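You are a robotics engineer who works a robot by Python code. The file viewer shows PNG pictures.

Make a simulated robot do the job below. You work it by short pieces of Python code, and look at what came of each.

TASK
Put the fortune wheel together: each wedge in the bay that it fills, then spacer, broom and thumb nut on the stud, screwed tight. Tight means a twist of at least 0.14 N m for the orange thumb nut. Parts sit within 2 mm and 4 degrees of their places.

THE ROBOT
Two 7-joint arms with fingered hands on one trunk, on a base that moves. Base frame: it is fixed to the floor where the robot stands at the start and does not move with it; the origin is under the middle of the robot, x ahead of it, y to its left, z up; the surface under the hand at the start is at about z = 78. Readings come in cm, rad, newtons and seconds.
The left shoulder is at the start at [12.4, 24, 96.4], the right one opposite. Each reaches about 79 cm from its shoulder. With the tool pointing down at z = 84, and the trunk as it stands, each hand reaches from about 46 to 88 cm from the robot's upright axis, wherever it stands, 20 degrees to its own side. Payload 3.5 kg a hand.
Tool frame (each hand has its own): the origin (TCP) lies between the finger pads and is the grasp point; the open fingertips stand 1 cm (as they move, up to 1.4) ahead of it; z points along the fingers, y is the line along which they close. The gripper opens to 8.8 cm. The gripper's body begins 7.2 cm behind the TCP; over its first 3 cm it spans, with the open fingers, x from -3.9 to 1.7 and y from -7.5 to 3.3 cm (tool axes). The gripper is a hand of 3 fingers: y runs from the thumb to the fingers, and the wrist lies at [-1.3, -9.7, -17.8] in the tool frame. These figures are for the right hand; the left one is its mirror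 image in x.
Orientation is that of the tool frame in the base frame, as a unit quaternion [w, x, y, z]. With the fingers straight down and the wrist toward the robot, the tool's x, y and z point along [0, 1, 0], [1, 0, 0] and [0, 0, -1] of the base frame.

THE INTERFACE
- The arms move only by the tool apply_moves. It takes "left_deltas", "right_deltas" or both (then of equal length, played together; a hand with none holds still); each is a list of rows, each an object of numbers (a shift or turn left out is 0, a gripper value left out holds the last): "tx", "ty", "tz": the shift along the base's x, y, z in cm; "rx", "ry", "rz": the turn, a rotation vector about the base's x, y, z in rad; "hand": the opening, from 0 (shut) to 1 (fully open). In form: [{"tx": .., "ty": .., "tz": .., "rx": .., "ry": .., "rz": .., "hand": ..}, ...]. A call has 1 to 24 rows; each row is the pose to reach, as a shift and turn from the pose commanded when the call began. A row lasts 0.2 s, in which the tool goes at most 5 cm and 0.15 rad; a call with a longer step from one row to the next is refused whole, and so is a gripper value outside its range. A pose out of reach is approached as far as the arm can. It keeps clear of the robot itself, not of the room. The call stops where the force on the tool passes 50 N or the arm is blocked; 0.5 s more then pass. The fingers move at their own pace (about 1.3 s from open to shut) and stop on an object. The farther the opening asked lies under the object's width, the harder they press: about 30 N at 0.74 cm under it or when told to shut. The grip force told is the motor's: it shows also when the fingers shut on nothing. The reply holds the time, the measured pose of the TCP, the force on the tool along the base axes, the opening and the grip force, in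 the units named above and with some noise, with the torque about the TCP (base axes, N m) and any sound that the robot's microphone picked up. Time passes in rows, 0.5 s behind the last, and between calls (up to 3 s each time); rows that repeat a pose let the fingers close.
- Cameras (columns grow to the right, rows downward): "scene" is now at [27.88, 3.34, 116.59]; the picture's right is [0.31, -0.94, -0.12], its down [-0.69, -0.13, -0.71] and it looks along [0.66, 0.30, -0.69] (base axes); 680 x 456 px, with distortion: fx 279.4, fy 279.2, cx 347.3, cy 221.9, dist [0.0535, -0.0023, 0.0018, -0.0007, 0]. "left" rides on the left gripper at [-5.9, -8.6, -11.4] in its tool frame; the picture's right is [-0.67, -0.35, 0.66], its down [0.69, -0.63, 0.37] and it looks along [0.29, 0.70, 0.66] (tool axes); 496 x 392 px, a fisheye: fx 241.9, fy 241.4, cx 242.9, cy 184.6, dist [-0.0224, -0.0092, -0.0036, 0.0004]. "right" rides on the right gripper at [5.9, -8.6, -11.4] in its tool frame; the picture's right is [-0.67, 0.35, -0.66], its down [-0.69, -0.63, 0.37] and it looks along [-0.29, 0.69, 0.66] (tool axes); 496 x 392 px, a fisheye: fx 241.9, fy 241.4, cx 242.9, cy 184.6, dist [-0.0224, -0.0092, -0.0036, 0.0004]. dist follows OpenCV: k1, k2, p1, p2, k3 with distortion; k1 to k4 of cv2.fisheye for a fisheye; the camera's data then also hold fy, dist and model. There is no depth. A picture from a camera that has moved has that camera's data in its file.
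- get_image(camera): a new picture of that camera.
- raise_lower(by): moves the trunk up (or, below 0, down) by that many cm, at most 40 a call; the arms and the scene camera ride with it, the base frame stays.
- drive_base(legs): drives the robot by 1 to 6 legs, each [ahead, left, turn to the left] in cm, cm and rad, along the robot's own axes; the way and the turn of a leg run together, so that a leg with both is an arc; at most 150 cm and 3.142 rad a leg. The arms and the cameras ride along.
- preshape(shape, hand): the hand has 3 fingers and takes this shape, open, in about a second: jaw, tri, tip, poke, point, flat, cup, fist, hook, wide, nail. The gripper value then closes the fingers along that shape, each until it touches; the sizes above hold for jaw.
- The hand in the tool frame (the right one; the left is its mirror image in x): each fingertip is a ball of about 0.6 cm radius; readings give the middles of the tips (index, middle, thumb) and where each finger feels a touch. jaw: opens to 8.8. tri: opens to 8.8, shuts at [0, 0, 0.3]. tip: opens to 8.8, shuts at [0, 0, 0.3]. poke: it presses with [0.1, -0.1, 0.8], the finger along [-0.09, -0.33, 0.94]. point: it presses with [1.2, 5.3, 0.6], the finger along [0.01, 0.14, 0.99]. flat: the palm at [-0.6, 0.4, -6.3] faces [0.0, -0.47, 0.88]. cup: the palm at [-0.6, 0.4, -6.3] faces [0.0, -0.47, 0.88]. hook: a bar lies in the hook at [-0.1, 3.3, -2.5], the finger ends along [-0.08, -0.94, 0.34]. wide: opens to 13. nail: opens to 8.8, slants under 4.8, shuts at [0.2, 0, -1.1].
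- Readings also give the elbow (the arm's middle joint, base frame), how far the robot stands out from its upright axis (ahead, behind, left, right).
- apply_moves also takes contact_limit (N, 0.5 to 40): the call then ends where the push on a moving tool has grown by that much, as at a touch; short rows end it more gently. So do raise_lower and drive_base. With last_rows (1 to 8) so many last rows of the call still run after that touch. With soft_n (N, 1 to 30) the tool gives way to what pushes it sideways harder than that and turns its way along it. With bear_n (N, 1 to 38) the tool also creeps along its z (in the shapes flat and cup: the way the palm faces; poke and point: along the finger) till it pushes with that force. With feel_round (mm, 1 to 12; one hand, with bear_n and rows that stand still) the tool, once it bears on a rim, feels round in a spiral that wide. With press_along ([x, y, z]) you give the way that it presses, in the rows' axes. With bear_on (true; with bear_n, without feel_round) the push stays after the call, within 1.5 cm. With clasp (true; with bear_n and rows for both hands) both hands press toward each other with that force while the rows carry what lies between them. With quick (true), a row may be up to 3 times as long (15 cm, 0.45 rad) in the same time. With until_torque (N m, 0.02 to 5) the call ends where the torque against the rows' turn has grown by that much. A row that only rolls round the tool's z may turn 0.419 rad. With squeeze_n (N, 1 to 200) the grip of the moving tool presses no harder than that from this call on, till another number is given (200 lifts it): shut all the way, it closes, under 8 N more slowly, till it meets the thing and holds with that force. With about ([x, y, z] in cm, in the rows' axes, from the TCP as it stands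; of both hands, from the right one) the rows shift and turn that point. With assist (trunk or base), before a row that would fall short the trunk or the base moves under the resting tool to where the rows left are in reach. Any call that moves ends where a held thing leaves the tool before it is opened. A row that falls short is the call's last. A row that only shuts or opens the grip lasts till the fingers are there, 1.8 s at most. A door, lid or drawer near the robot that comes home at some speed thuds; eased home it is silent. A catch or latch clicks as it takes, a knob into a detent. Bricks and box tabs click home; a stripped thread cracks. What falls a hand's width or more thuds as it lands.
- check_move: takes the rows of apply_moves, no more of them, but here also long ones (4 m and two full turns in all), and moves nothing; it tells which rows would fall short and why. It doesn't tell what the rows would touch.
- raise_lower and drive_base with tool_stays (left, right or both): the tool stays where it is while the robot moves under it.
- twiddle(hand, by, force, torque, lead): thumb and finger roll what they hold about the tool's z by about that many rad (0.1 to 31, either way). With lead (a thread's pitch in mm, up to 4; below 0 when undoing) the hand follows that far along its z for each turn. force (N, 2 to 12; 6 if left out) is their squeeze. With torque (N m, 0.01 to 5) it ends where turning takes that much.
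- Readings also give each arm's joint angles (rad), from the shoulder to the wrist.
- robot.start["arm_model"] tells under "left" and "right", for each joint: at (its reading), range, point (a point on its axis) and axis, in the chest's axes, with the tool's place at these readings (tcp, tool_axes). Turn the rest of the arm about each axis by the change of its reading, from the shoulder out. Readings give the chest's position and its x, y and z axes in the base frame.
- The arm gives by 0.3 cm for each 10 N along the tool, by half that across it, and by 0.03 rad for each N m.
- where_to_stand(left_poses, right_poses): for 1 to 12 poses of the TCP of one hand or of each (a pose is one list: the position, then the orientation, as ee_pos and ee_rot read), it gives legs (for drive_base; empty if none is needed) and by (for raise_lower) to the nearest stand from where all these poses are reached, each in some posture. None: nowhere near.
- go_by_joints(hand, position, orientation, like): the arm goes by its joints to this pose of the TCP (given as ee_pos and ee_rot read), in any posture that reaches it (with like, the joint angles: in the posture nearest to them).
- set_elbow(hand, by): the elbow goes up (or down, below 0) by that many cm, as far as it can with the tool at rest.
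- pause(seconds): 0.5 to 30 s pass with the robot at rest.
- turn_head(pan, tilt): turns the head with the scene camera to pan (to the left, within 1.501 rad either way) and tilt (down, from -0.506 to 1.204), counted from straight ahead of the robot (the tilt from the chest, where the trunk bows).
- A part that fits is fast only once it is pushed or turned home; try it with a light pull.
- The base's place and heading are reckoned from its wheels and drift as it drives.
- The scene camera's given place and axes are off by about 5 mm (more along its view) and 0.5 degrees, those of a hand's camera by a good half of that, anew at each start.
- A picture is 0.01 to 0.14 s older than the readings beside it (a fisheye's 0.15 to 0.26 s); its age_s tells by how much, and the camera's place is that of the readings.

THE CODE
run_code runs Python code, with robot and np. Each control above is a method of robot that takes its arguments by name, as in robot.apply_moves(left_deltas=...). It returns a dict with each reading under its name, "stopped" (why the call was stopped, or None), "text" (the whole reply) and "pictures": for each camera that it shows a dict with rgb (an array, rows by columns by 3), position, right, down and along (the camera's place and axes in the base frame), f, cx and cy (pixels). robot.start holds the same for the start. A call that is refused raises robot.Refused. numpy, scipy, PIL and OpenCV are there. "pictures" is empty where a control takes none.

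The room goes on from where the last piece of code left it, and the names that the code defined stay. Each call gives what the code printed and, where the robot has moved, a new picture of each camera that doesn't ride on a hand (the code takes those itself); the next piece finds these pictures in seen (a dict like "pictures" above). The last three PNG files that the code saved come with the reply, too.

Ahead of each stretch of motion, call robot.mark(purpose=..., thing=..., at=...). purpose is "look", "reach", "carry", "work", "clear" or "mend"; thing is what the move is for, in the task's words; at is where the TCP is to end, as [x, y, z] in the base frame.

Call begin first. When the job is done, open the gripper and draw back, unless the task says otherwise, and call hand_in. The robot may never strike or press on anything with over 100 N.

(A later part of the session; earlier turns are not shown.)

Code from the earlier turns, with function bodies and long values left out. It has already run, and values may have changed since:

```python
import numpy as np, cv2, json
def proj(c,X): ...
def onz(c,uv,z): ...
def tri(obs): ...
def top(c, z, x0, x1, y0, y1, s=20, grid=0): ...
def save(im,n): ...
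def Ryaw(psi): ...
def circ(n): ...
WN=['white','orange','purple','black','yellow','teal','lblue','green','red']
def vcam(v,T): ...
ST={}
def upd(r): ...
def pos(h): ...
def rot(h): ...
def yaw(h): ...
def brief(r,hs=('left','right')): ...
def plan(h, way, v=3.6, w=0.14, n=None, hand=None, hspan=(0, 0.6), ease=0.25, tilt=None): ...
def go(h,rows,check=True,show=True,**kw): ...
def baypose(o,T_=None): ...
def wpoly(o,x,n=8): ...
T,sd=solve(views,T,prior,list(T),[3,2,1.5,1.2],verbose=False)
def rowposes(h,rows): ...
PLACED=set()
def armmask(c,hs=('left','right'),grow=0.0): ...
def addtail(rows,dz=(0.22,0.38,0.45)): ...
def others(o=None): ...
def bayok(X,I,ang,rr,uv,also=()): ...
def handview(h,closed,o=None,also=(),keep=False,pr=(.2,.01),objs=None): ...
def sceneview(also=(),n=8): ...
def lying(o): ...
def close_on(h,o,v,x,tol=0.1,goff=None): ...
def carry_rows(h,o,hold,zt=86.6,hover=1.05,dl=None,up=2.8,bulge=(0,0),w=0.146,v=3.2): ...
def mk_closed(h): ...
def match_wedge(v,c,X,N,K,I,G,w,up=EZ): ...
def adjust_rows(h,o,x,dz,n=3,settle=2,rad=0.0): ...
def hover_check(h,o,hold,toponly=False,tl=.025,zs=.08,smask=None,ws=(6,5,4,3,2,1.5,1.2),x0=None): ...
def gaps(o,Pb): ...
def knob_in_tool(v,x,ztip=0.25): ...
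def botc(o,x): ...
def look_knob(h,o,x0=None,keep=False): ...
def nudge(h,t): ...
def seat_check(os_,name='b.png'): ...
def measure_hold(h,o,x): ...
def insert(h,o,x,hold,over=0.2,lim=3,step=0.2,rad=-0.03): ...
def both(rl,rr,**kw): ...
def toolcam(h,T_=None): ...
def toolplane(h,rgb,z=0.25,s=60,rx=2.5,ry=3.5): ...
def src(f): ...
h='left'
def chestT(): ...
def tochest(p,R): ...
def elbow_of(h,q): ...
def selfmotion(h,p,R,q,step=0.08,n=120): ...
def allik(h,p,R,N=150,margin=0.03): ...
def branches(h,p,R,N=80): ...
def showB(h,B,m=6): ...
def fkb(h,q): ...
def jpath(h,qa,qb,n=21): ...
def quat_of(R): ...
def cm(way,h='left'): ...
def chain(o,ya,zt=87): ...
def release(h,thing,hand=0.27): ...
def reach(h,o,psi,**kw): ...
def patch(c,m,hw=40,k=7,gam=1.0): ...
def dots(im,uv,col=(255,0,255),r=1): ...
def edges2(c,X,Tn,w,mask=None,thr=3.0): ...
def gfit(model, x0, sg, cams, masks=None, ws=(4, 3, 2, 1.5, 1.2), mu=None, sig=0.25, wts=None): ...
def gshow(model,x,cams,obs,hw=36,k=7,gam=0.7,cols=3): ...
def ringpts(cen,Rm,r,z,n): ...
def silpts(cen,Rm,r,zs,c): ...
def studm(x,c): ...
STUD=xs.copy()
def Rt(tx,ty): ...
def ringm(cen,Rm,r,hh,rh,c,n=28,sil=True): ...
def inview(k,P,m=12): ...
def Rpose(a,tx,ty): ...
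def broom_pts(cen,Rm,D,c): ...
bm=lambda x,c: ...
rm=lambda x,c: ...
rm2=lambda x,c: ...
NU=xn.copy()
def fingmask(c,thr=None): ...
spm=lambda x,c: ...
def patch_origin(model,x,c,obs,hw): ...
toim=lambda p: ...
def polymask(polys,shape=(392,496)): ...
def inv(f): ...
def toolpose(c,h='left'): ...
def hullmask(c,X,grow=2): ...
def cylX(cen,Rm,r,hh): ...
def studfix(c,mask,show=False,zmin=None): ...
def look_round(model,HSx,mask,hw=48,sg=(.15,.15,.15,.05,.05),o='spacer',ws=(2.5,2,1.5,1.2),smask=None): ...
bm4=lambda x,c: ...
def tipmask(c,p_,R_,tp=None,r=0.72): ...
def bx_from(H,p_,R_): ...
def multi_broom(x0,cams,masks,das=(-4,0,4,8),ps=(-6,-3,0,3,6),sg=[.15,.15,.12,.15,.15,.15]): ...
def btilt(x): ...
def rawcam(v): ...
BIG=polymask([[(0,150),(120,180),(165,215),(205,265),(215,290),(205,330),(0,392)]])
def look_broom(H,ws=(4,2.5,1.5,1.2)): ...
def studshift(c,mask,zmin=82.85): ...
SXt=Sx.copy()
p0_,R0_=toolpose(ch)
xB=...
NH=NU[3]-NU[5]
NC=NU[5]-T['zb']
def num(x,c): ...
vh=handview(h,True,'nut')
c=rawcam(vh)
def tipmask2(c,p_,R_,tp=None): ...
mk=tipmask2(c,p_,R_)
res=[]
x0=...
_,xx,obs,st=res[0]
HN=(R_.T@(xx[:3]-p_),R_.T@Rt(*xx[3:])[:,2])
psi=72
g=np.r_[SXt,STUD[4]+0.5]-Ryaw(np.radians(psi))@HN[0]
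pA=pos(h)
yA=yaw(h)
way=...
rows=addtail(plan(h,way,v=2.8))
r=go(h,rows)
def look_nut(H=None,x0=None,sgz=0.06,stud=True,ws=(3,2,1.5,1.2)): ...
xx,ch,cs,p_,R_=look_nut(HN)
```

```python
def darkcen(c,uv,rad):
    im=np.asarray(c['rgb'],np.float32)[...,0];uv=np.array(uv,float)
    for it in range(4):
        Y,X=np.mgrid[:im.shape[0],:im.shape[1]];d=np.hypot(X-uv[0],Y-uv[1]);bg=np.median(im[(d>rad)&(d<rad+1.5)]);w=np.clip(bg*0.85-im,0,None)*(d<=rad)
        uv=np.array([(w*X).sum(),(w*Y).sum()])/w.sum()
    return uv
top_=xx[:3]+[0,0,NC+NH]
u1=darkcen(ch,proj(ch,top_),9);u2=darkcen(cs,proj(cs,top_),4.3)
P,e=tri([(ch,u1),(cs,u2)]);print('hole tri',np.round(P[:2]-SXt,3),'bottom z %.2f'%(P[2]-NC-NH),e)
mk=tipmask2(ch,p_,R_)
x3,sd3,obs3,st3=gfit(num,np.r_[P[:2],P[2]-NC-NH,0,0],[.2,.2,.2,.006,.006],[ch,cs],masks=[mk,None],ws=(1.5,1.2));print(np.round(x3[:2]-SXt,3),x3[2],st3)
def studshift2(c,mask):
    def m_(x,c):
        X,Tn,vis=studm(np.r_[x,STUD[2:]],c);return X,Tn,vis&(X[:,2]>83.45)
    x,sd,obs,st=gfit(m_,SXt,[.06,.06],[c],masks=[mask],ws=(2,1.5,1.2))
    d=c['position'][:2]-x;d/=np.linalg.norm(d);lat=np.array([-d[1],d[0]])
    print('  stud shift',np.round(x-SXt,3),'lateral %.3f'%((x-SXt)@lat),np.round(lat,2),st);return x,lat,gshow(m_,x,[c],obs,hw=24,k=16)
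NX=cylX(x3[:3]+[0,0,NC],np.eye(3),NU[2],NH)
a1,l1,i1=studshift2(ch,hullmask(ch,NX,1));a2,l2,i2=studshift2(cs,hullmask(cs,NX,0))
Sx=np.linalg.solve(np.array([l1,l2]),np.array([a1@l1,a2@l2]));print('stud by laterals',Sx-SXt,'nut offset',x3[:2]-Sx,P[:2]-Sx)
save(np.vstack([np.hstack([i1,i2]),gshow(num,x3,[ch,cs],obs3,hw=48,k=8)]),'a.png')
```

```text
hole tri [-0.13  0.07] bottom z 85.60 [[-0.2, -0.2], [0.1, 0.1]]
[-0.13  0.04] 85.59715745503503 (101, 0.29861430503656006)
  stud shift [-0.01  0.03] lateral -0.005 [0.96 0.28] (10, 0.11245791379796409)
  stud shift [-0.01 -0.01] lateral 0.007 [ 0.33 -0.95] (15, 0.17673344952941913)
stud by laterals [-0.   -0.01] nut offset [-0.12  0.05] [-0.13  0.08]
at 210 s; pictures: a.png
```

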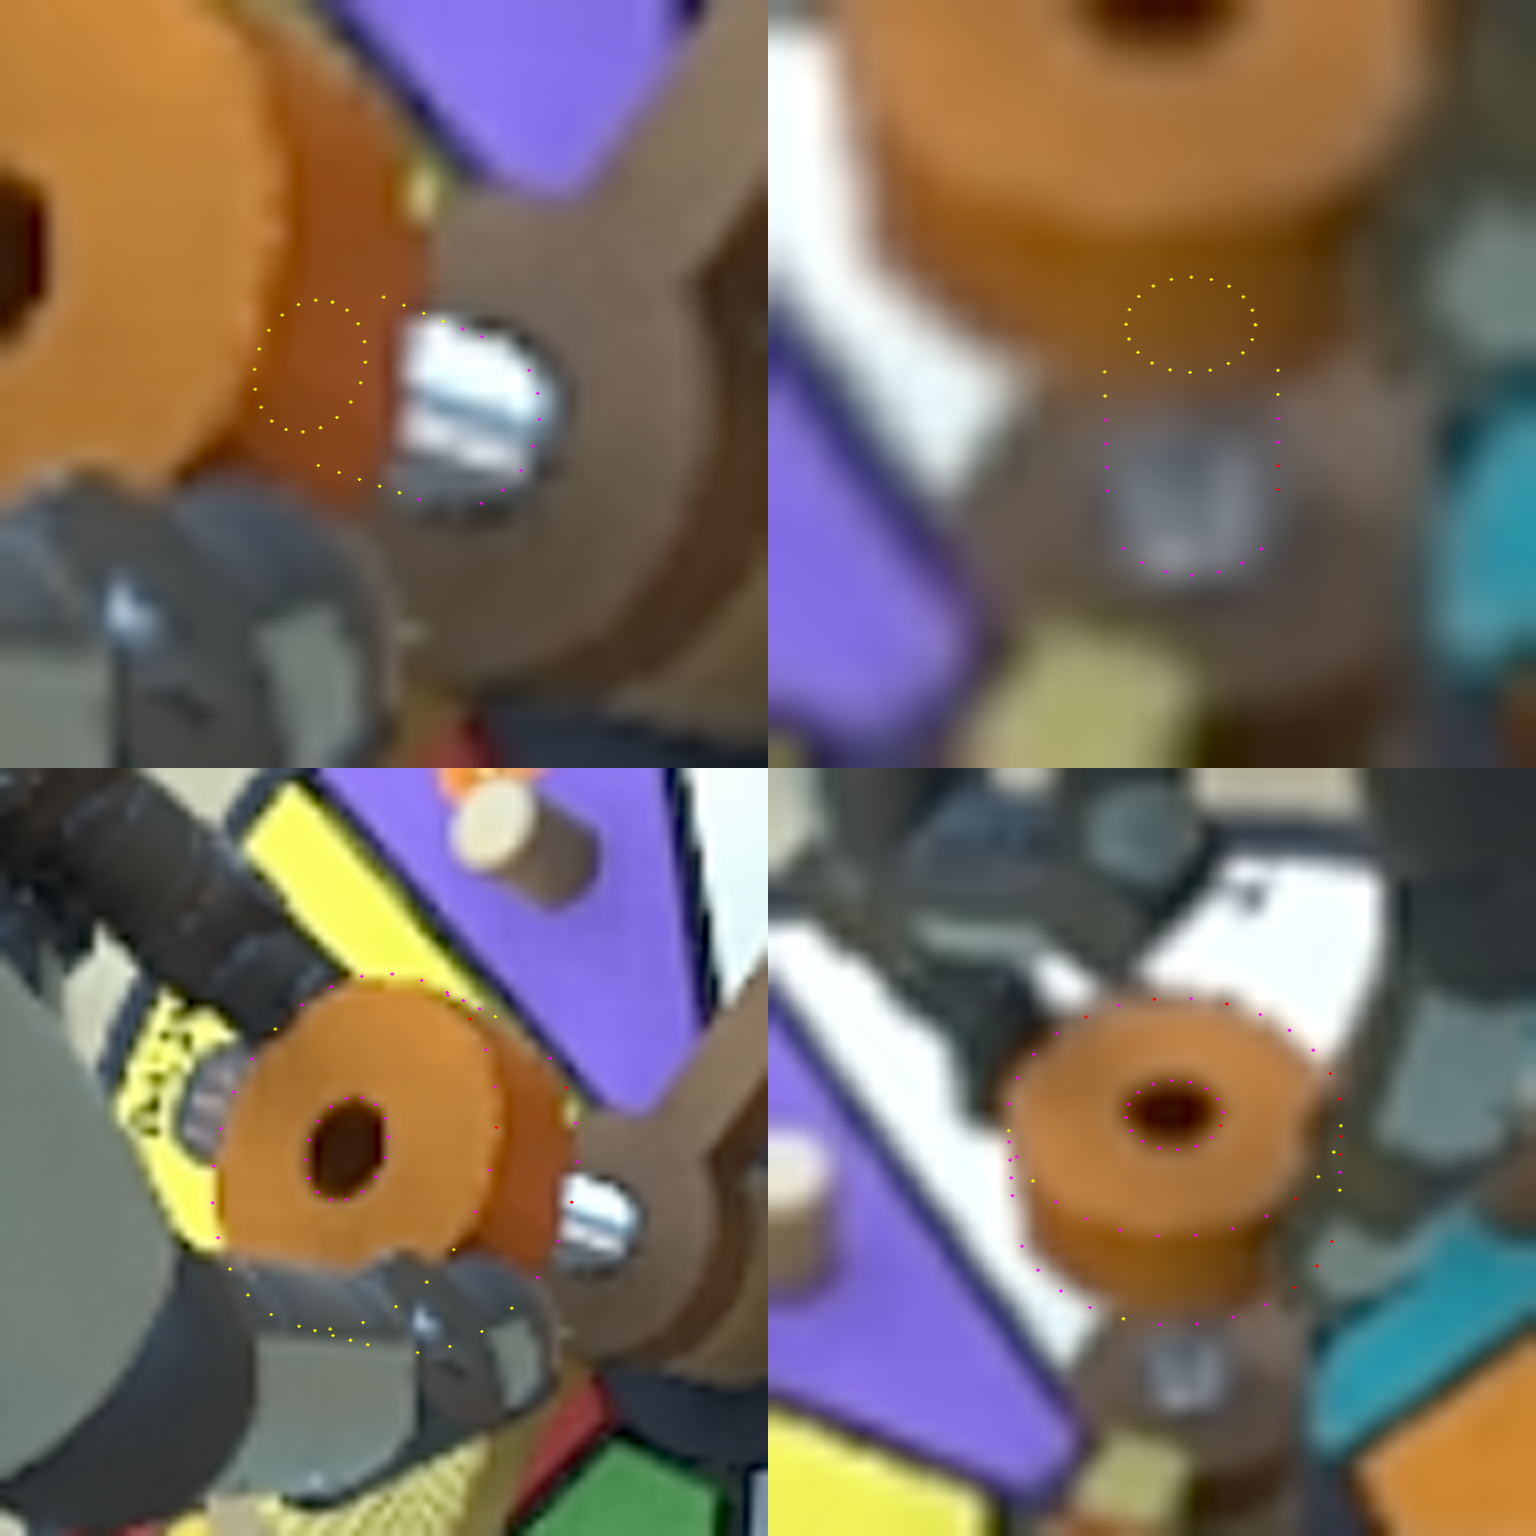

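```python
dx,dy=0.13,-0.08
zs=[-0.12,-0.3,-0.48,-0.62,-0.74,-0.86,-0.98,-1.1,-1.22,-1.34,-1.46,-1.58]
rows=[dict(tx=dx*min(1,(i+1)/2),ty=dy*min(1,(i+1)/2),tz=z) for i,z in enumerate(zs)]
z0=pos(h)[2]
robot.mark(purpose='carry',thing='orange thumb nut',at=np.round(pos(h)+[dx,dy,-1.1],2).tolist())
r=go(h,rows,contact_limit=2)
print('down',z0-pos(h)[2])
def nut_tri(ch,cs,xx):
    top_=xx[:3]+[0,0,NC+NH];u1=darkcen(ch,proj(ch,top_),9);u2=darkcen(cs,proj(cs,top_),4.3)
    P,e=tri([(ch,u1),(cs,u2)]);print('hole tri',np.round(P[:2]-SXt,3),'bottom z %.2f'%(P[2]-NC-NH),e)
xx,ch,cs,p_,R_=look_nut(HN);nut_tri(ch,cs,xx)
```

```text
t 212.4 stopped: stopped in row 11 (left hand): the force on the tool changed by as much as was asked; the commanded pose now lies on the row's line, as far along as the tool got
left [59.94, 21.89, 85.38] yaw 72.28 zaxis [0.0, 2.0] F [-2.0, -1.0, -1.8] M [0.05, 0.0, 0.02] w 2.22 gf 6.8
   tips [[-0.04, 1.6, 0.26], [0.77, -0.2, -4.91], [0.0, -1.99, 0.17]] q [2.609, 0.424, -2.058, 1.553, 2.386, -1.726, 2.878] elbow [37.99, 32.2, 116.85]
   > left_touch: [[0.04, 1.28, 0.27], -, [0.03, -1.47, 0.33]]
   > left joints allow a turn about the tool's z of: [3.491, -0.349]
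   > stopped in row 11 (left hand): the force on the tool changed by as much as was asked; the commanded pose now lies on the row's line, as far along as the tool got
   base [6.7, 4.12, 0.312] chest [14.89, 6.66, 98.17]
down 1.3800000000000097
l127 view fix [ 0.08  0.01  0.09 -0.11 -0.11 -0.24] n 122 med 0.13
   hand at picture minus reading [ 0.    0.02 -0.11]
s128 view fix [ 0.02  0.01 -0.02 -0.01  0.06  0.01] n 177 med 0.08
guess offset [0.   0.03] z 84.10 tilt [-0.4  0.4] in tool [-0.04 -0.11  1.24] 
hand offset [-0.03  0.01] z 84.09 tilt [0.2 0.8] in tool [-0.02 -0.13  1.25] (45, 0.17030338319607943)
both offset [-0.02 -0.03] z 84.12 tilt [-0.3  0.8] in tool [-0.03 -0.17  1.21] (93, 0.18180274835502797)
hole tri [-0.01 -0.02] bottom z 84.14 [[-0.2, -0.2], [0.1, 0.1]]
at 212 s; pictures: scene, a.png
```

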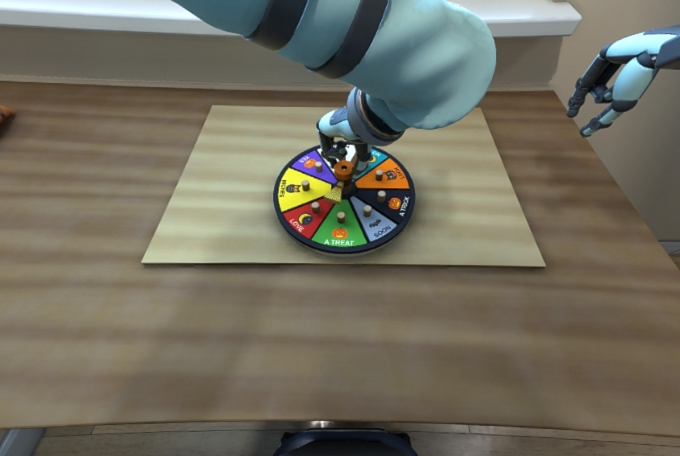

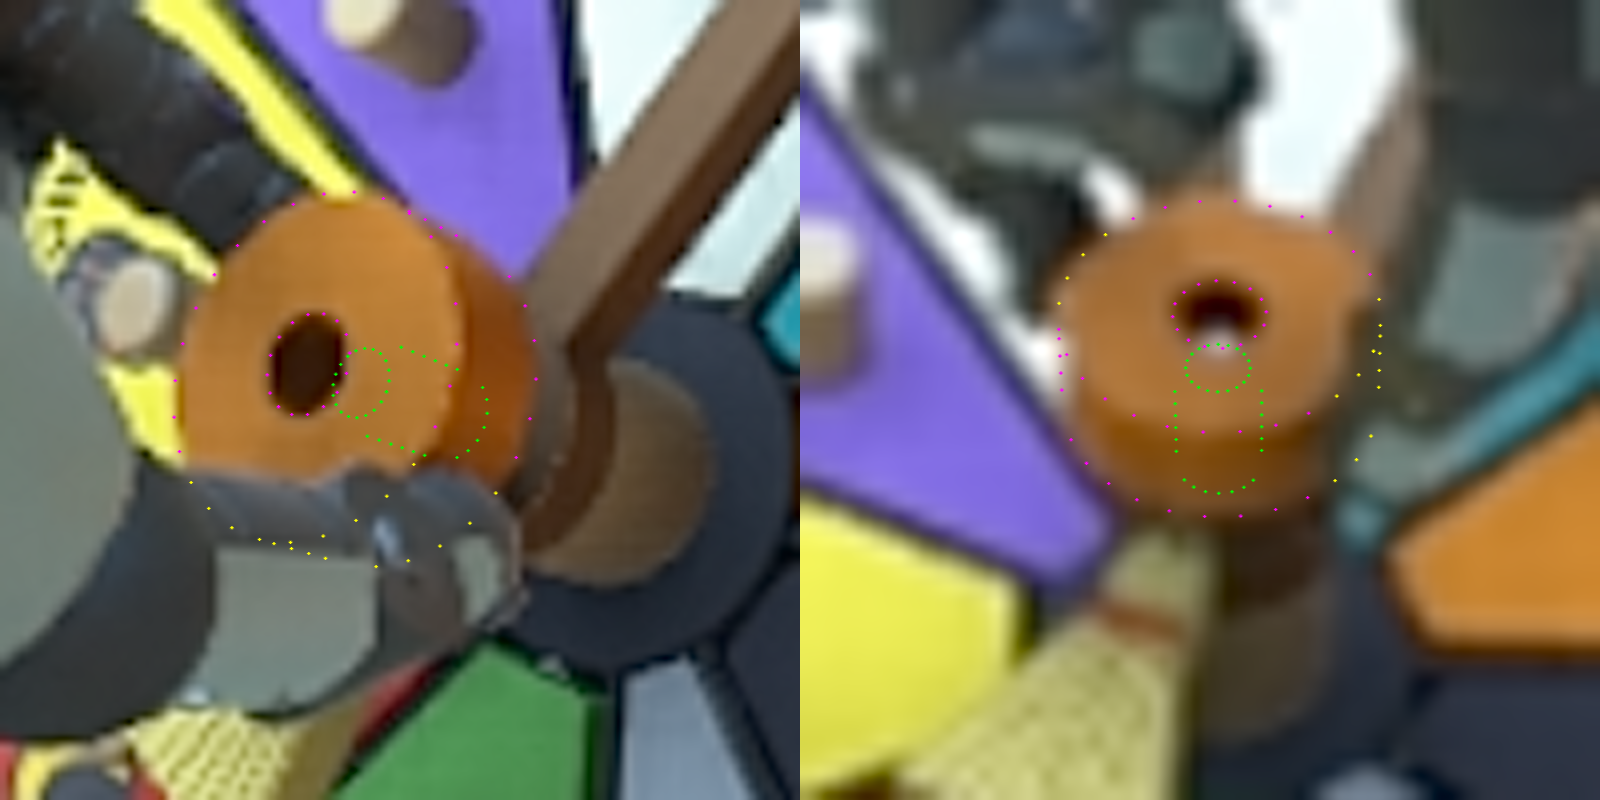

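```python
robot.mark(purpose='work',thing='orange thumb nut',at=np.round(pos(h)-[0,0,0.6],2).tolist())
r=upd(robot.twiddle(hand='left',by=6.28,force=6,torque=0.1,lead=1.5))
brief(r,('left',));print([l for l in r['text'].split('\n') if not l.startswith(('left_','right_','chest','head','t:','robot x','stands','trunk'))])
x0=xx.copy();x0[2]-=0.15;x0[3:]=0
xx,ch,cs,p_,R_=look_nut(x0=x0,sgz=0.15,stud=False);nut_tri(ch,cs,xx)
```

```text
t 236.8 stopped: None
left [59.99, 21.95, 85.21] yaw 72.28 zaxis [0.0, 2.0] F [-0.3, -0.3, 0.4] M [-0.02, 0.0, -0.01] w 3.28 gf 0.0
   tips [[-0.09, 2.27, 0.3], [0.73, -0.12, -4.33], [-0.01, -2.41, 0.16]] q [2.606, 0.422, -2.059, 1.55, 2.384, -1.724, 2.876] elbow [38.06, 31.74, 116.53]
   > fingers rolled: 6.248
   > strokes: 12
   base [6.7, 4.12, 0.312] chest [14.9, 6.67, 98.17]
['fingers rolled: 6.248', 'strokes: 12']
l129 view fix [ 0.09 -0.08  0.06  0.05 -0.17 -0.07] n 119 med 0.11
   hand at picture minus reading [ 0.1   0.04 -0.05]
s130 view fix [ 0.02  0.01 -0.02 -0.01  0.06  0.02] n 176 med 0.09
guess offset [-0.02 -0.03] z 83.97 tilt [0. 0.] in tool [ 0.07 -0.18  1.22] 
hand offset [-0.05  0.03] z 83.91 tilt [0.6 1.4] in tool [ 0.11 -0.13  1.29] (48, 0.1482186531750713)
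both offset [-0.04 -0.02] z 83.97 tilt [0.3 1.4] in tool [ 0.08 -0.18  1.23] (105, 0.19614690536843402)
hole tri [-0.01 -0.02] bottom z 83.97 [[-0.0, -0.1], [0.0, 0.0]]
at 237 s; pictures: scene, a.png
```

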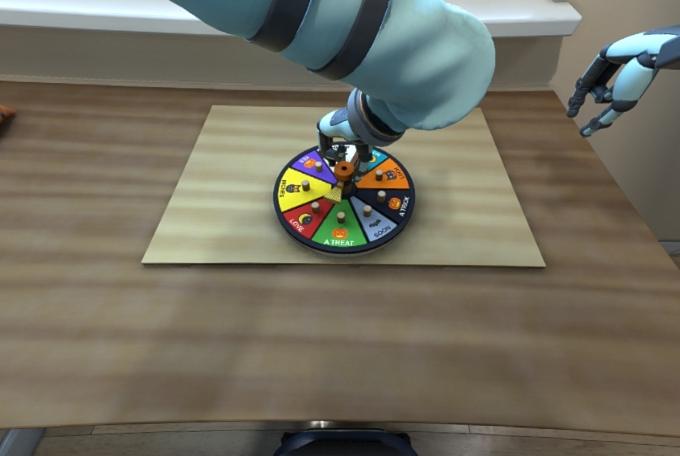

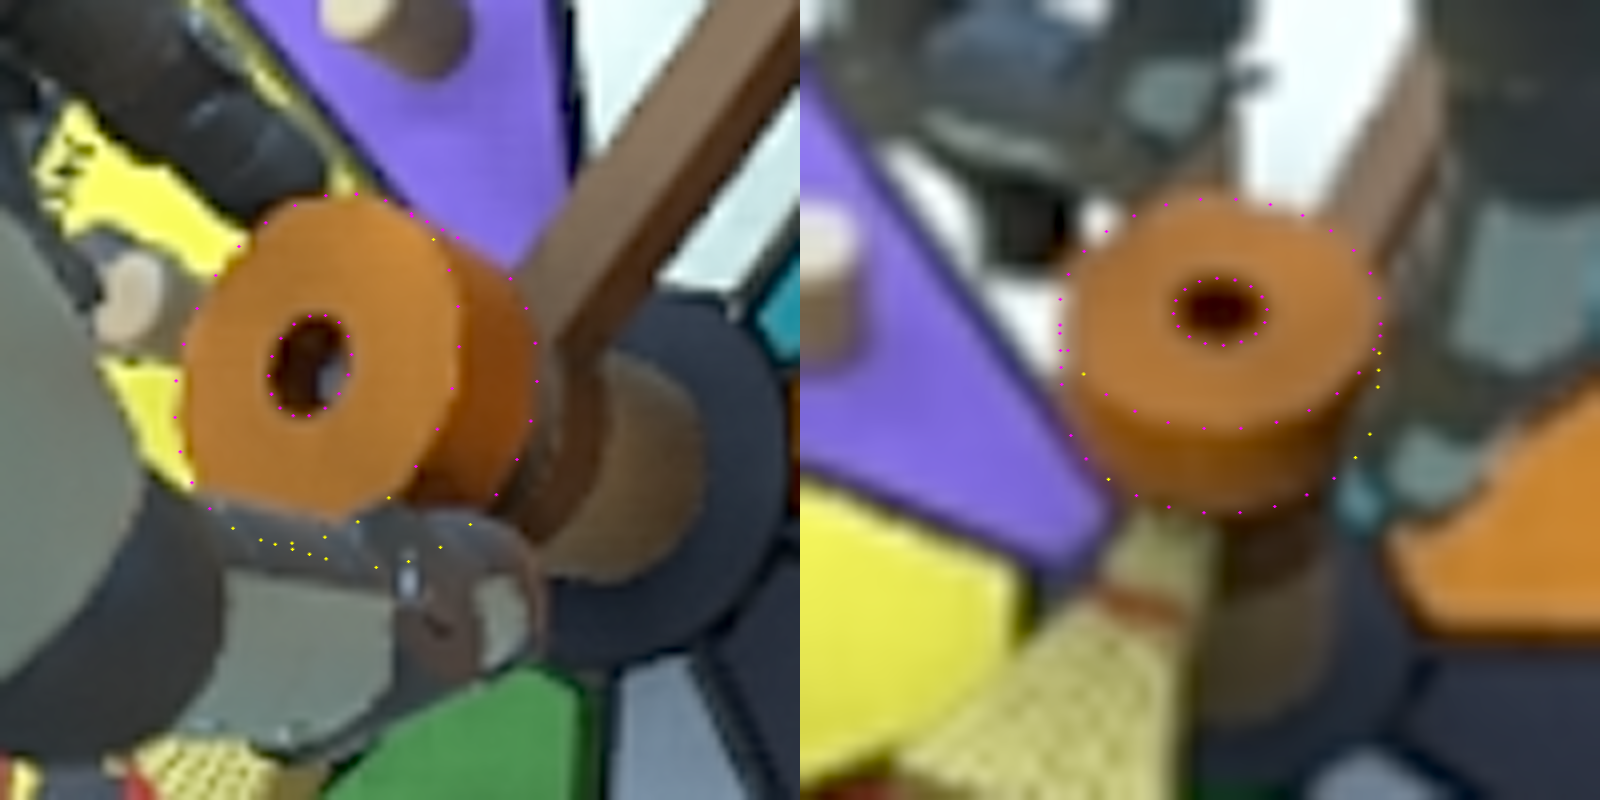

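```python
def tw(by,force,torque,lead):
    r=upd(robot.twiddle(hand='left',by=by,force=force,torque=torque,lead=lead))
    brief(r,('left',));print([l for l in r['text'].split('\n') if not l.startswith(('left_','right_','chest','head','t:','robot x','stands','trunk'))]);return r
robot.mark(purpose='work',thing='orange thumb nut',at=np.round(pos(h)-[0,0,0.45],2).tolist())
z0=pos(h)[2]
r=tw(22,7,0.19,1.5)
x0=xx.copy();x0[2]-=z0-pos(h)[2];x0[3:]=0
xx,ch,cs,p_,R_=look_nut(x0=x0,sgz=0.15,stud=False);nut_tri(ch,cs,xx)
```

```text
t 303.6 stopped: the grip shut on nothing
left [60.19, 21.33, 85.02] yaw 19.79 zaxis [-9.0, 4.0] F [-0.4, -1.3, 0.0] M [0.0, 0.0, 0.01] w 0.02 gf 8.5
   tips [[-0.18, -0.01, 0.21], [0.79, -0.26, -4.69], [0.25, -0.66, 0.36]] q [2.421, 0.745, -1.819, 1.894, 1.717, -1.403, 2.18] elbow [37.07, 42.32, 113.95]
   > left_mean force: [0.71, -1.08, 0.14]
   > right_mean force: [-0.06, 0.07, 0.12]
   > fingers rolled: 16.336
   > strokes: 26
   > stopped: the grip shut on nothing
   base [6.71, 4.12, 0.312] chest [14.89, 6.7, 98.17]
['fingers rolled: 16.336', 'strokes: 26', 'stopped: the grip shut on nothing']
l131 view fix [ 0.04  0.03  0.01  0.07 -0.11 -0.1 ] n 67 med 0.11
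   hand at picture minus reading [-0.02 -0.   -0.03]
s132 view fix [ 0.01 -0.   -0.01  0.01  0.09 -0.  ] n 104 med 0.07
guess offset [-0.04 -0.02] z 83.78 tilt [0. 0.] in tool [0.51 0.09 1.17] 
hand offset [0.02 0.  ] z 83.76 tilt [-0.  -0.8] in tool [0.52 0.15 1.18] (20, 0.2855515489237114)
both offset [0.   0.02] z 83.77 tilt [-0.3  1.2] in tool [0.54 0.14 1.17] (42, 0.33780353084730774)
hole tri [0.73 0.09] bottom z 83.01 [[6.0, 5.0], [-0.4, -3.7]]
at 304 s; pictures: scene, a.png
```

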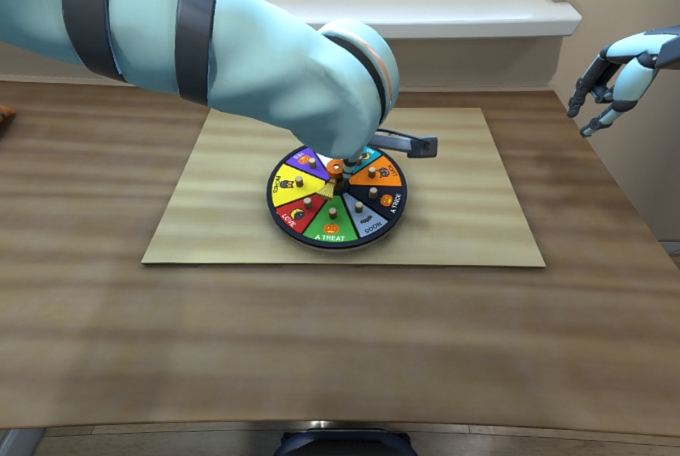

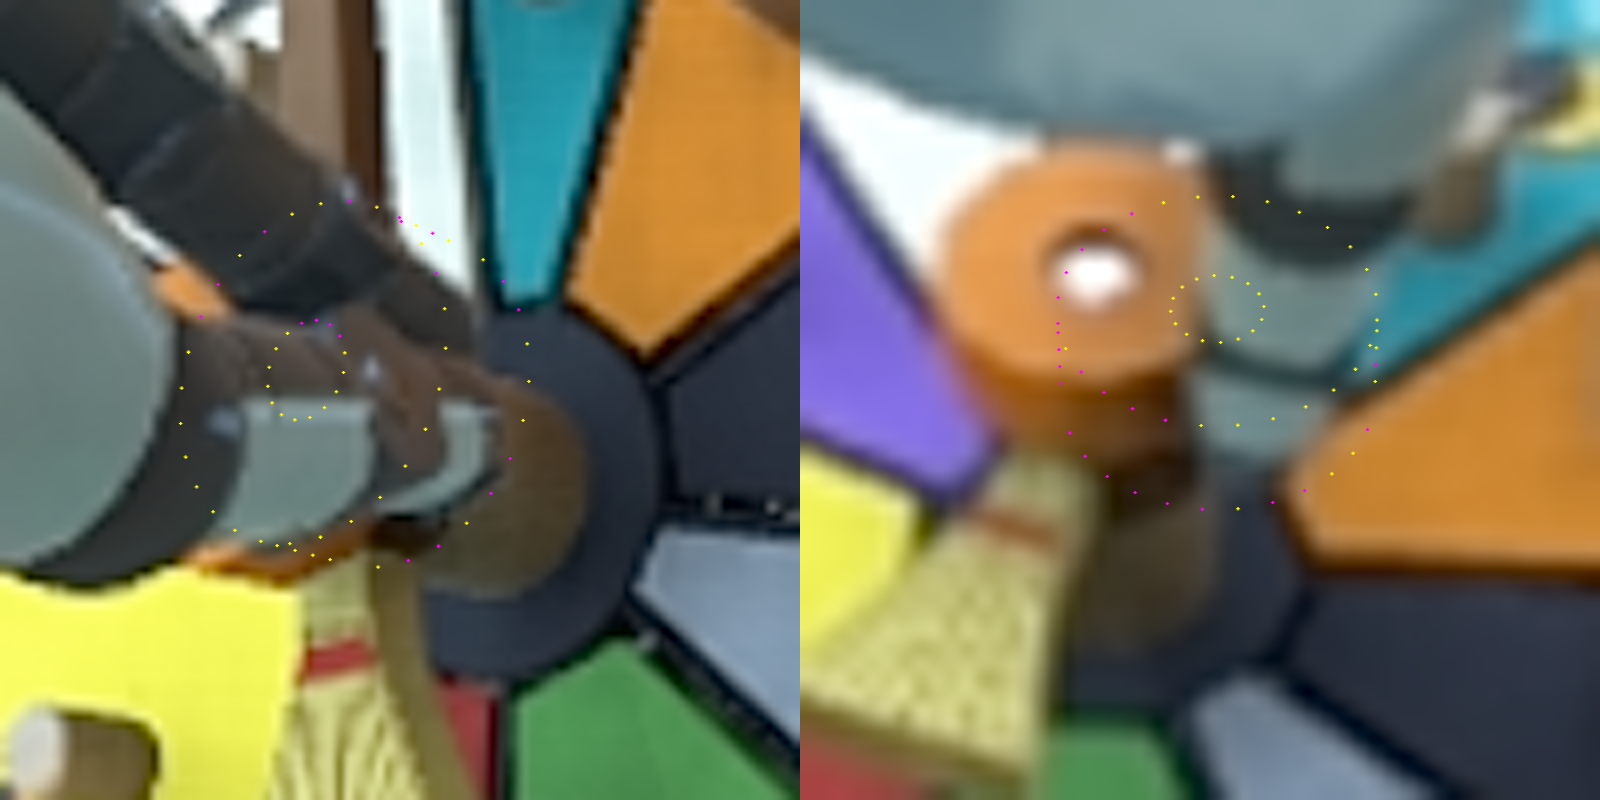

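```python
print(r['text'])
vs=sceneview();cs=rawcam(vs);vh=handview(h,True,None);ch=rawcam(vh)
save(patch(cs,proj(cs,np.r_[SXt,81]),90,6,0.8)[0],'a.png')
save(cv2.resize(np.clip(ch['rgb'],0,255),None,fx=2.6,fy=2.6,interpolation=cv2.INTER_CUBIC),'b.png')
save(top(cs,80.68,46,76,7,37,s=30,grid=0),'c.png')
```

```text
t: 303.6
left_ee_pos: [60.19, 21.33, 85.02]
left_ee_rot: [-0.005, 0.575, 0.818, -0.001]
left_wrist_force: [-0.4, -1.3, 0.0]
left_mean force: [0.71, -1.08, 0.14]
left_wrist_torque: [0.0, 0.0, 0.01]
left_grip_width: 0.02
left_grasp_force: 8.5
left_shape: tip
left_fingertips: [[-0.18, -0.01, 0.21], [0.79, -0.26, -4.69], [0.25, -0.66, 0.36]]
left_joint angles: [2.421, 0.745, -1.819, 1.894, 1.717, -1.403, 2.18]
left_elbow: [37.07, 42.32, 113.95]
right_ee_pos: [70.79, -5.87, 92.04]
right_ee_rot: [-0.002, 0.586, 0.811, 0.003]
right_wrist_force: [-0.1, 0.4, -0.2]
right_mean force: [-0.06, 0.07, 0.12]
right_wrist_torque: [0.01, -0.01, 0.0]
right_grip_width: 2.04
right_grasp_force: 0.2
right_shape: tip
right_fingertips: [[0.09, 1.88, 0.34], [-0.76, -0.31, -4.08], [0.0, -1.86, 0.27]]
right_joint angles: [2.393, 1.663, -1.813, 2.028, -2.047, 1.271, -2.574]
right_elbow: [45.85, -34.48, 110.44]
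trunk travel left (down, up): [-7.8, 37.7]
robot x, y, heading: [6.71, 4.12, 0.312]
stands out: [61.7, 25.7, 33.0, 56.5]
chest position: [14.89, 6.7, 98.17]
chest axes: [[0.8846, 0.2873, -0.3673], [-0.3084, 0.9512, 0.0013], [0.3498, 0.1122, 0.9301]]
head pan, tilt: [0.002, 0.62]
fingers rolled: 16.336
strokes: 26
stopped: the grip shut on nothing
s133 view fix [ 0.01 -0.   -0.01  0.01  0.09 -0.  ] n 104 med 0.07
l134 view fix [ 0.04  0.03  0.01  0.08 -0.11 -0.09] n 67 med 0.10
   hand at picture minus reading [-0.02 -0.   -0.03]
at 304 s; pictures: a.png, b.png, c.png
```

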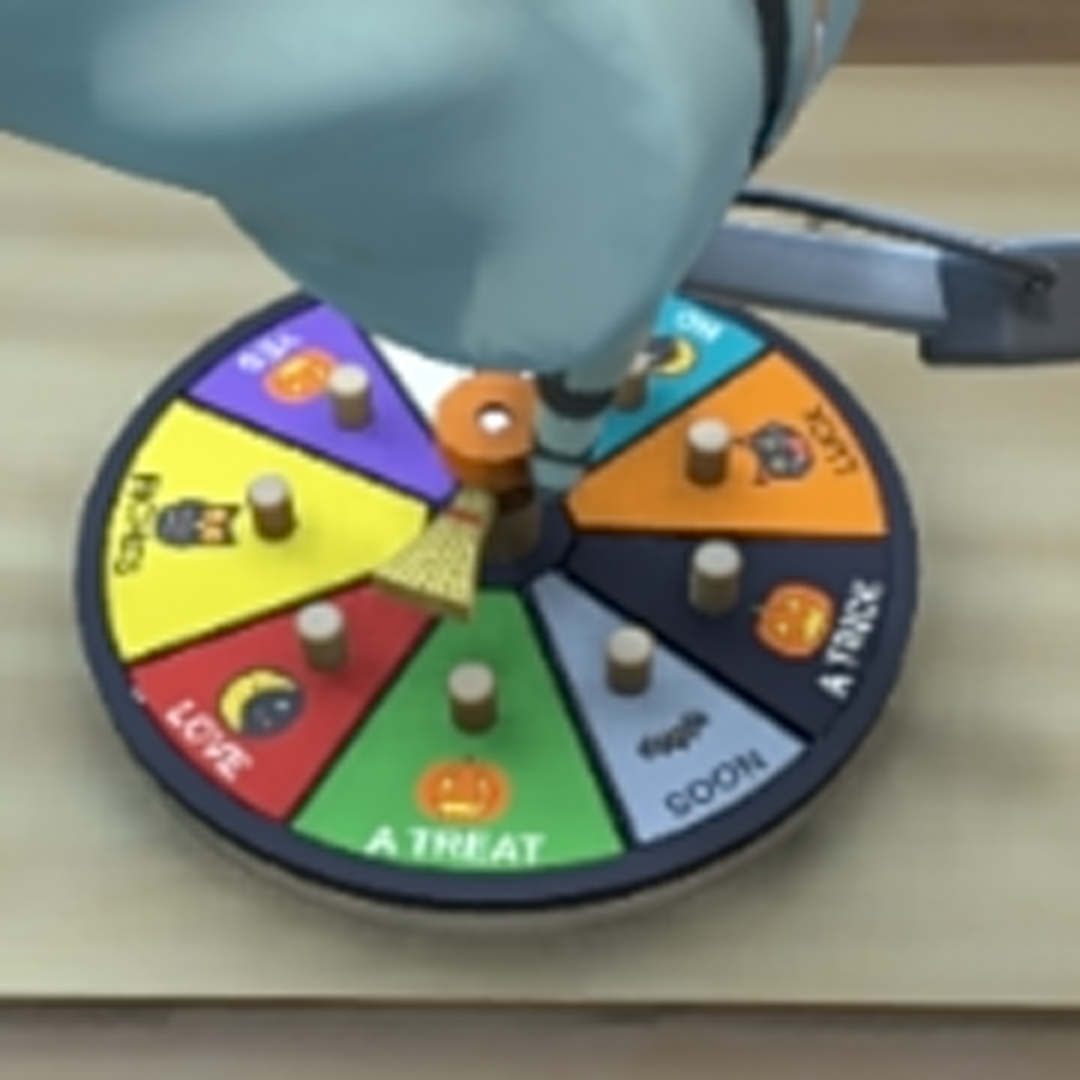

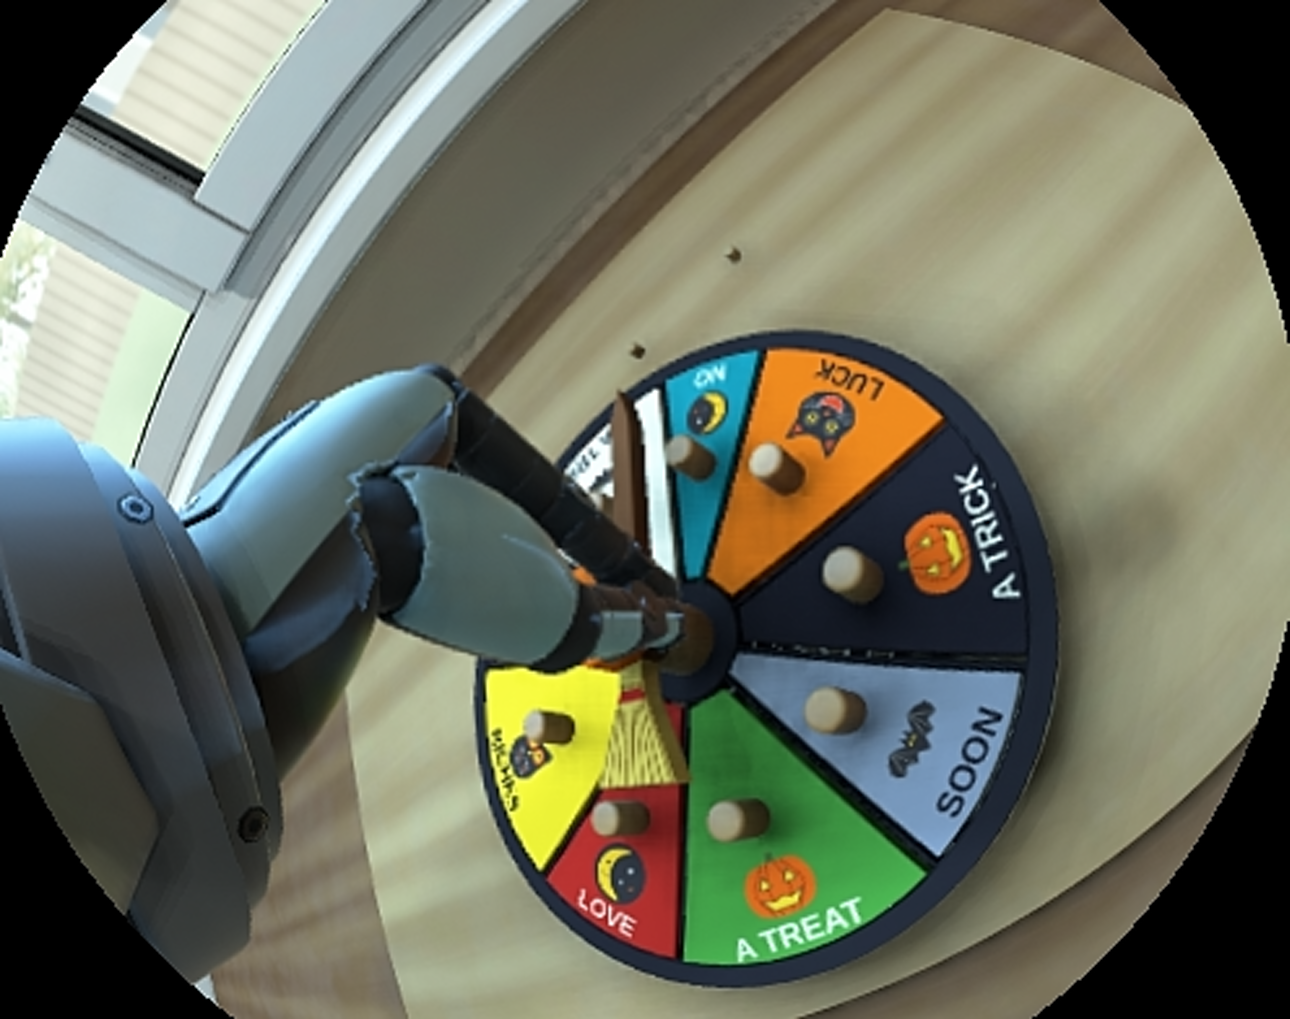

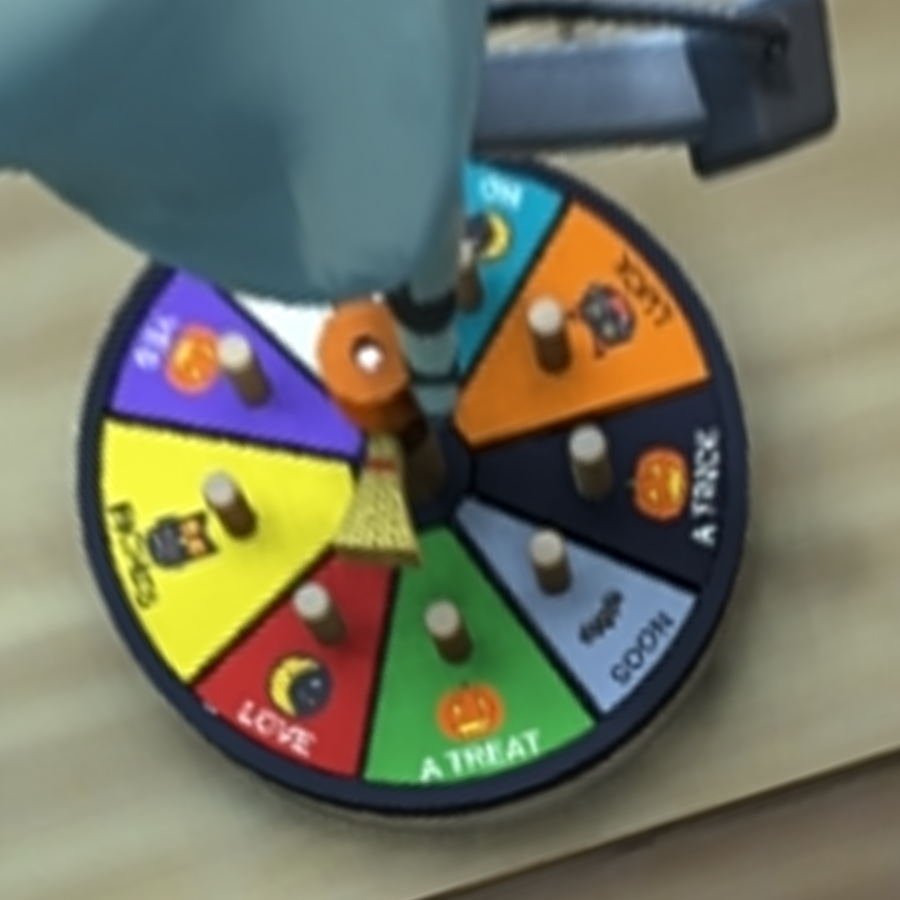

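```python
W0=np.array([T['w_x'],T['w_y'],T['zf']]);WP={o_:wpoly(o_,baypose(o_),3) for o_ in WN}
print({o_:np.round(WP[o_][:,2].mean(),2) for o_ in list(WN)[:2]}, WP['red'].shape)
def wheelm(x,c):
    cen=np.array(x[:3]);Rm=Rpose(x[3],x[4],x[5]);Xs=[];Ts=[];Vs=[]
    d=c['position']-cen
    A,TA,NA=ringpts(cen,Rm,T['w_Rout'],T['hrim'],72);Xs.append(A);Ts.append(TA);Vs.append(((c['position']-A)*NA).sum(1)<0)
    A,TA,NA=ringpts(cen,Rm,T['w_Rout'],T['hlow'],72);Xs.append(A);Ts.append(TA);Vs.append(((c['position']-A)*NA).sum(1)>3)
    for o_ in WN:
        if o_=='black': continue
        P=(WP[o_]-W0)@Rm.T+cen
        for a,b in ((P[4],P[0]),(P[3],P[2])):
            s=np.linspace(0.25,0.92,7);Xs.append(a+np.outer(s,b-a));Ts.append(np.tile((b-a)/np.linalg.norm(b-a),(7,1)));Vs.append(np.ones(7,bool))
    return np.vstack(Xs),np.vstack(Ts),np.concatenate(Vs)
def wheel_fit(cams,x0,masks,sg=(.5,.5,.1,.1,.02,.02),ws=(4,3,2,1.5,1.2)):
    x,sd_,obs,st=gfit(wheelm,x0,sg,cams,masks=masks,ws=ws)
    print('wheel',np.round(x[:3],2),'shift',np.round(x[:3]-W0,2),'turn %.1f'%np.degrees(x[3]),'tilt',np.round(np.degrees(x[4:]),2),st);return x,obs
def rimc(c,pts): 
    P=onz(c,np.array(pts,float),80.66);A=np.c_[2*P[:,:2],np.ones(len(P))];s=np.linalg.lstsq(A,(P[:,:2]**2).sum(1),rcond=None)[0];return s[:2]
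x0=np.r_[76-(465+5)/30,37-(413)/30,W0[2],0,0,0];print(x0)
am=armmask(cs)
hm=BIG|tipmask2(ch,*toolpose(ch))|polymask([[(0,100),(170,135),(265,215),(265,260),(0,300)]])
xw,obs=wheel_fit([cs],x0,[am]);xw,obs=wheel_fit([cs,ch],xw,[am,hm],ws=(3,2,1.5,1.2))
save(gshow(wheelm,xw,[cs,ch],obs,hw=160,k=3),'a.png')
```

```text
{'white': np.float64(80.68), 'orange': np.float64(80.68)} (5, 3)
[60.33 23.23 79.91  0.    0.    0.  ]
wheel [60.37 23.28 79.81] shift [ 0.44  1.47 -0.11] turn -0.9 tilt [-0.11  0.05] (140, 0.16790405037477796)
wheel [60.21 23.16 79.98] shift [0.27 1.35 0.07] turn -1.1 tilt [-0.1   0.51] (256, 0.3227287476190267)
at 304 s; pictures: a.png
```

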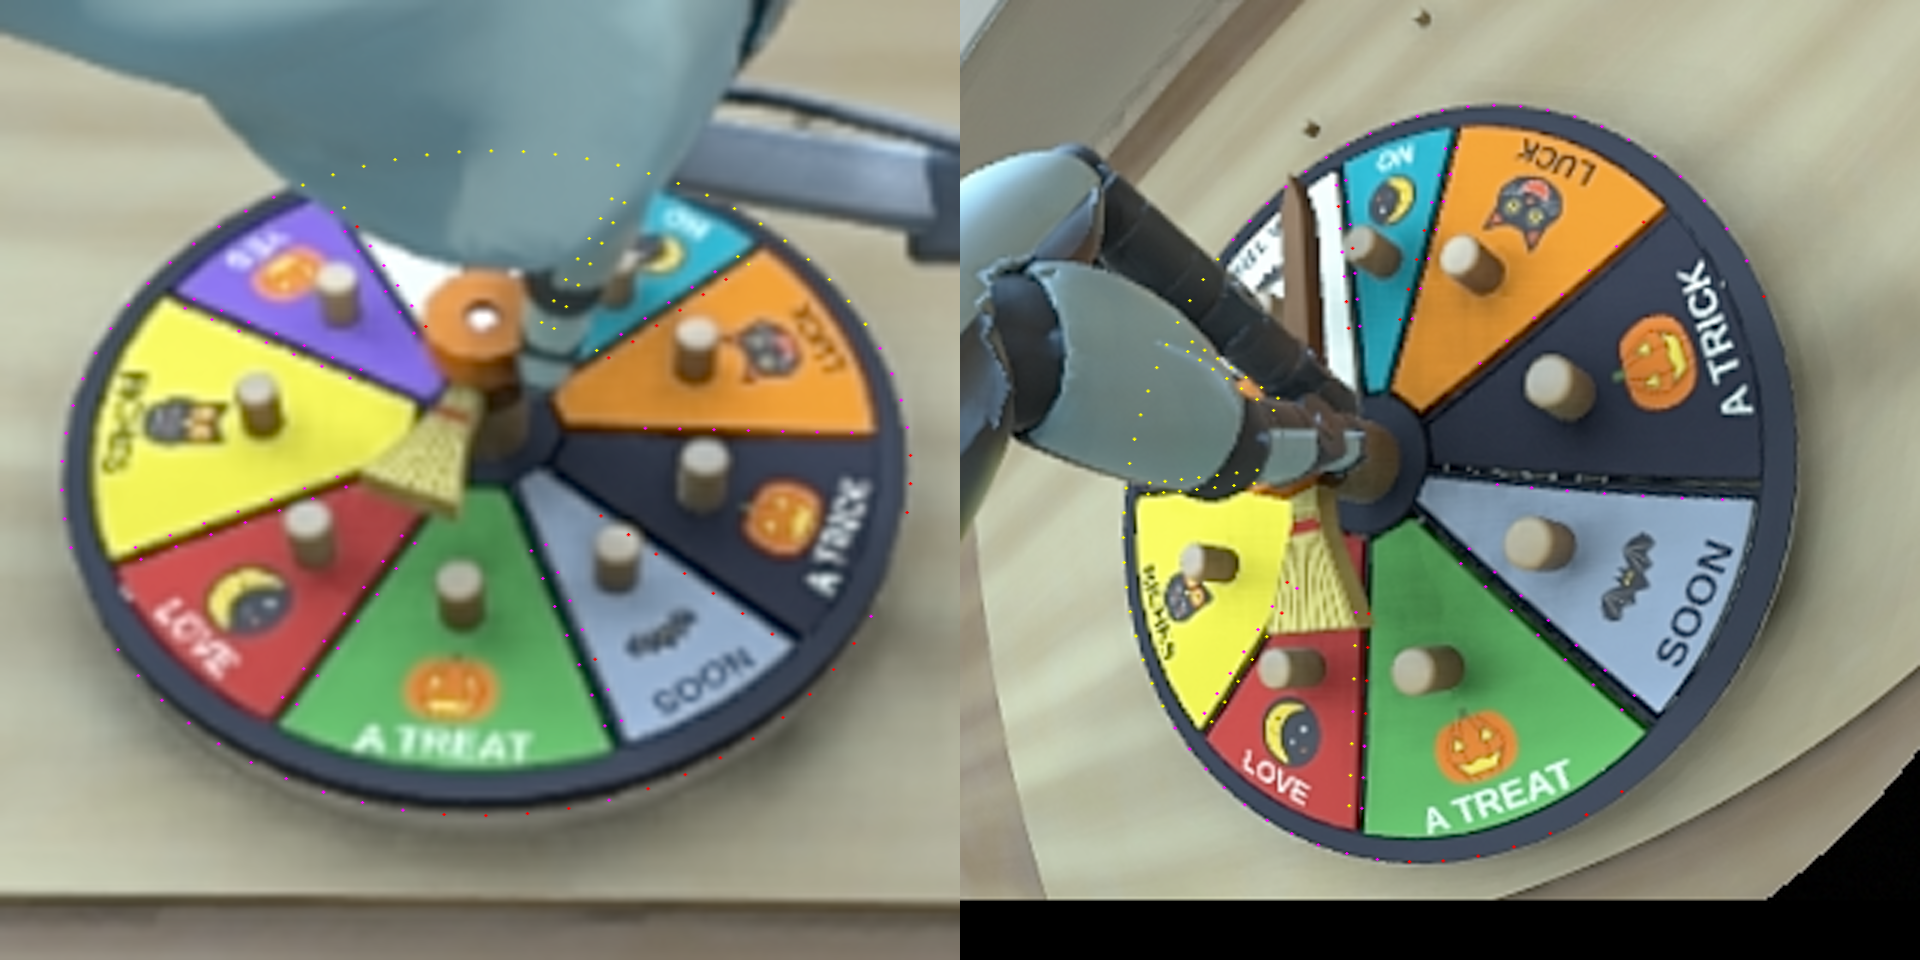

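```python
x0=np.r_[60.28,23.22,W0[2],np.radians(-1),0,0];fl=(.5,.5,.005,.1,.0005,.0005)
xs_,obs_s=wheel_fit([cs],x0,[am],sg=fl,ws=(3,2,1.5,1.2));xh_,obs_h=wheel_fit([ch],x0,[hm],sg=(.5,.5,.1,.1,.003,.003),ws=(3,2,1.5,1.2))
save(np.hstack([gshow(wheelm,xs_,[cs],obs_s,hw=160,k=3),gshow(wheelm,xh_,[ch],obs_h,hw=160,k=3)]),'a.png')
AX=xs_[:2]+(SXt-W0[:2])
nm=np.zeros(cs['rgb'].shape[:2],np.uint8);u_=proj(cs,np.r_[AX,84.9]);nm[:,int(u_[0]+6):]=1;nm[:int(u_[1]-7.5),:]=1
for z in (83.5,83.65,83.8):
    x3,sd3,obs3,st3=gfit(num,np.r_[AX,z,0,0],[.02,.02,.3,.003,.003],[cs],masks=[nm],ws=(3,2,1.5,1.2));print(np.round(x3[:2]-AX,3),x3[2],st3)
im=gshow(num,x3,[cs],obs3,hw=48,k=8)
save(im,'b.png')
print('TCP to axis',pos(h)[:2]-AX,'in tool',rot(h).T@(np.r_[AX,x3[2]]-pos(h)))
```

```text
wheel [60.3  23.25 79.91] shift [ 0.37  1.44 -0.  ] turn -0.9 tilt [-0.01  0.01] (139, 0.24742001294505703)
wheel [60.13 23.11 79.98] shift [0.19 1.3  0.06] turn -0.9 tilt [-0.13  0.03] (124, 0.2430023529624745)
[ 0.   -0.01] 83.60240514321217 (46, 0.24245205812189202)
[ 0.   -0.01] 83.60415586378612 (46, 0.24003670164696855)
[ 0.   -0.01] 83.60552844409203 (46, 0.2443868021711562)
TCP to axis [-0.12 -1.95] in tool [1.78 0.79 1.42]
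at 304 s; pictures: a.png, b.png
```

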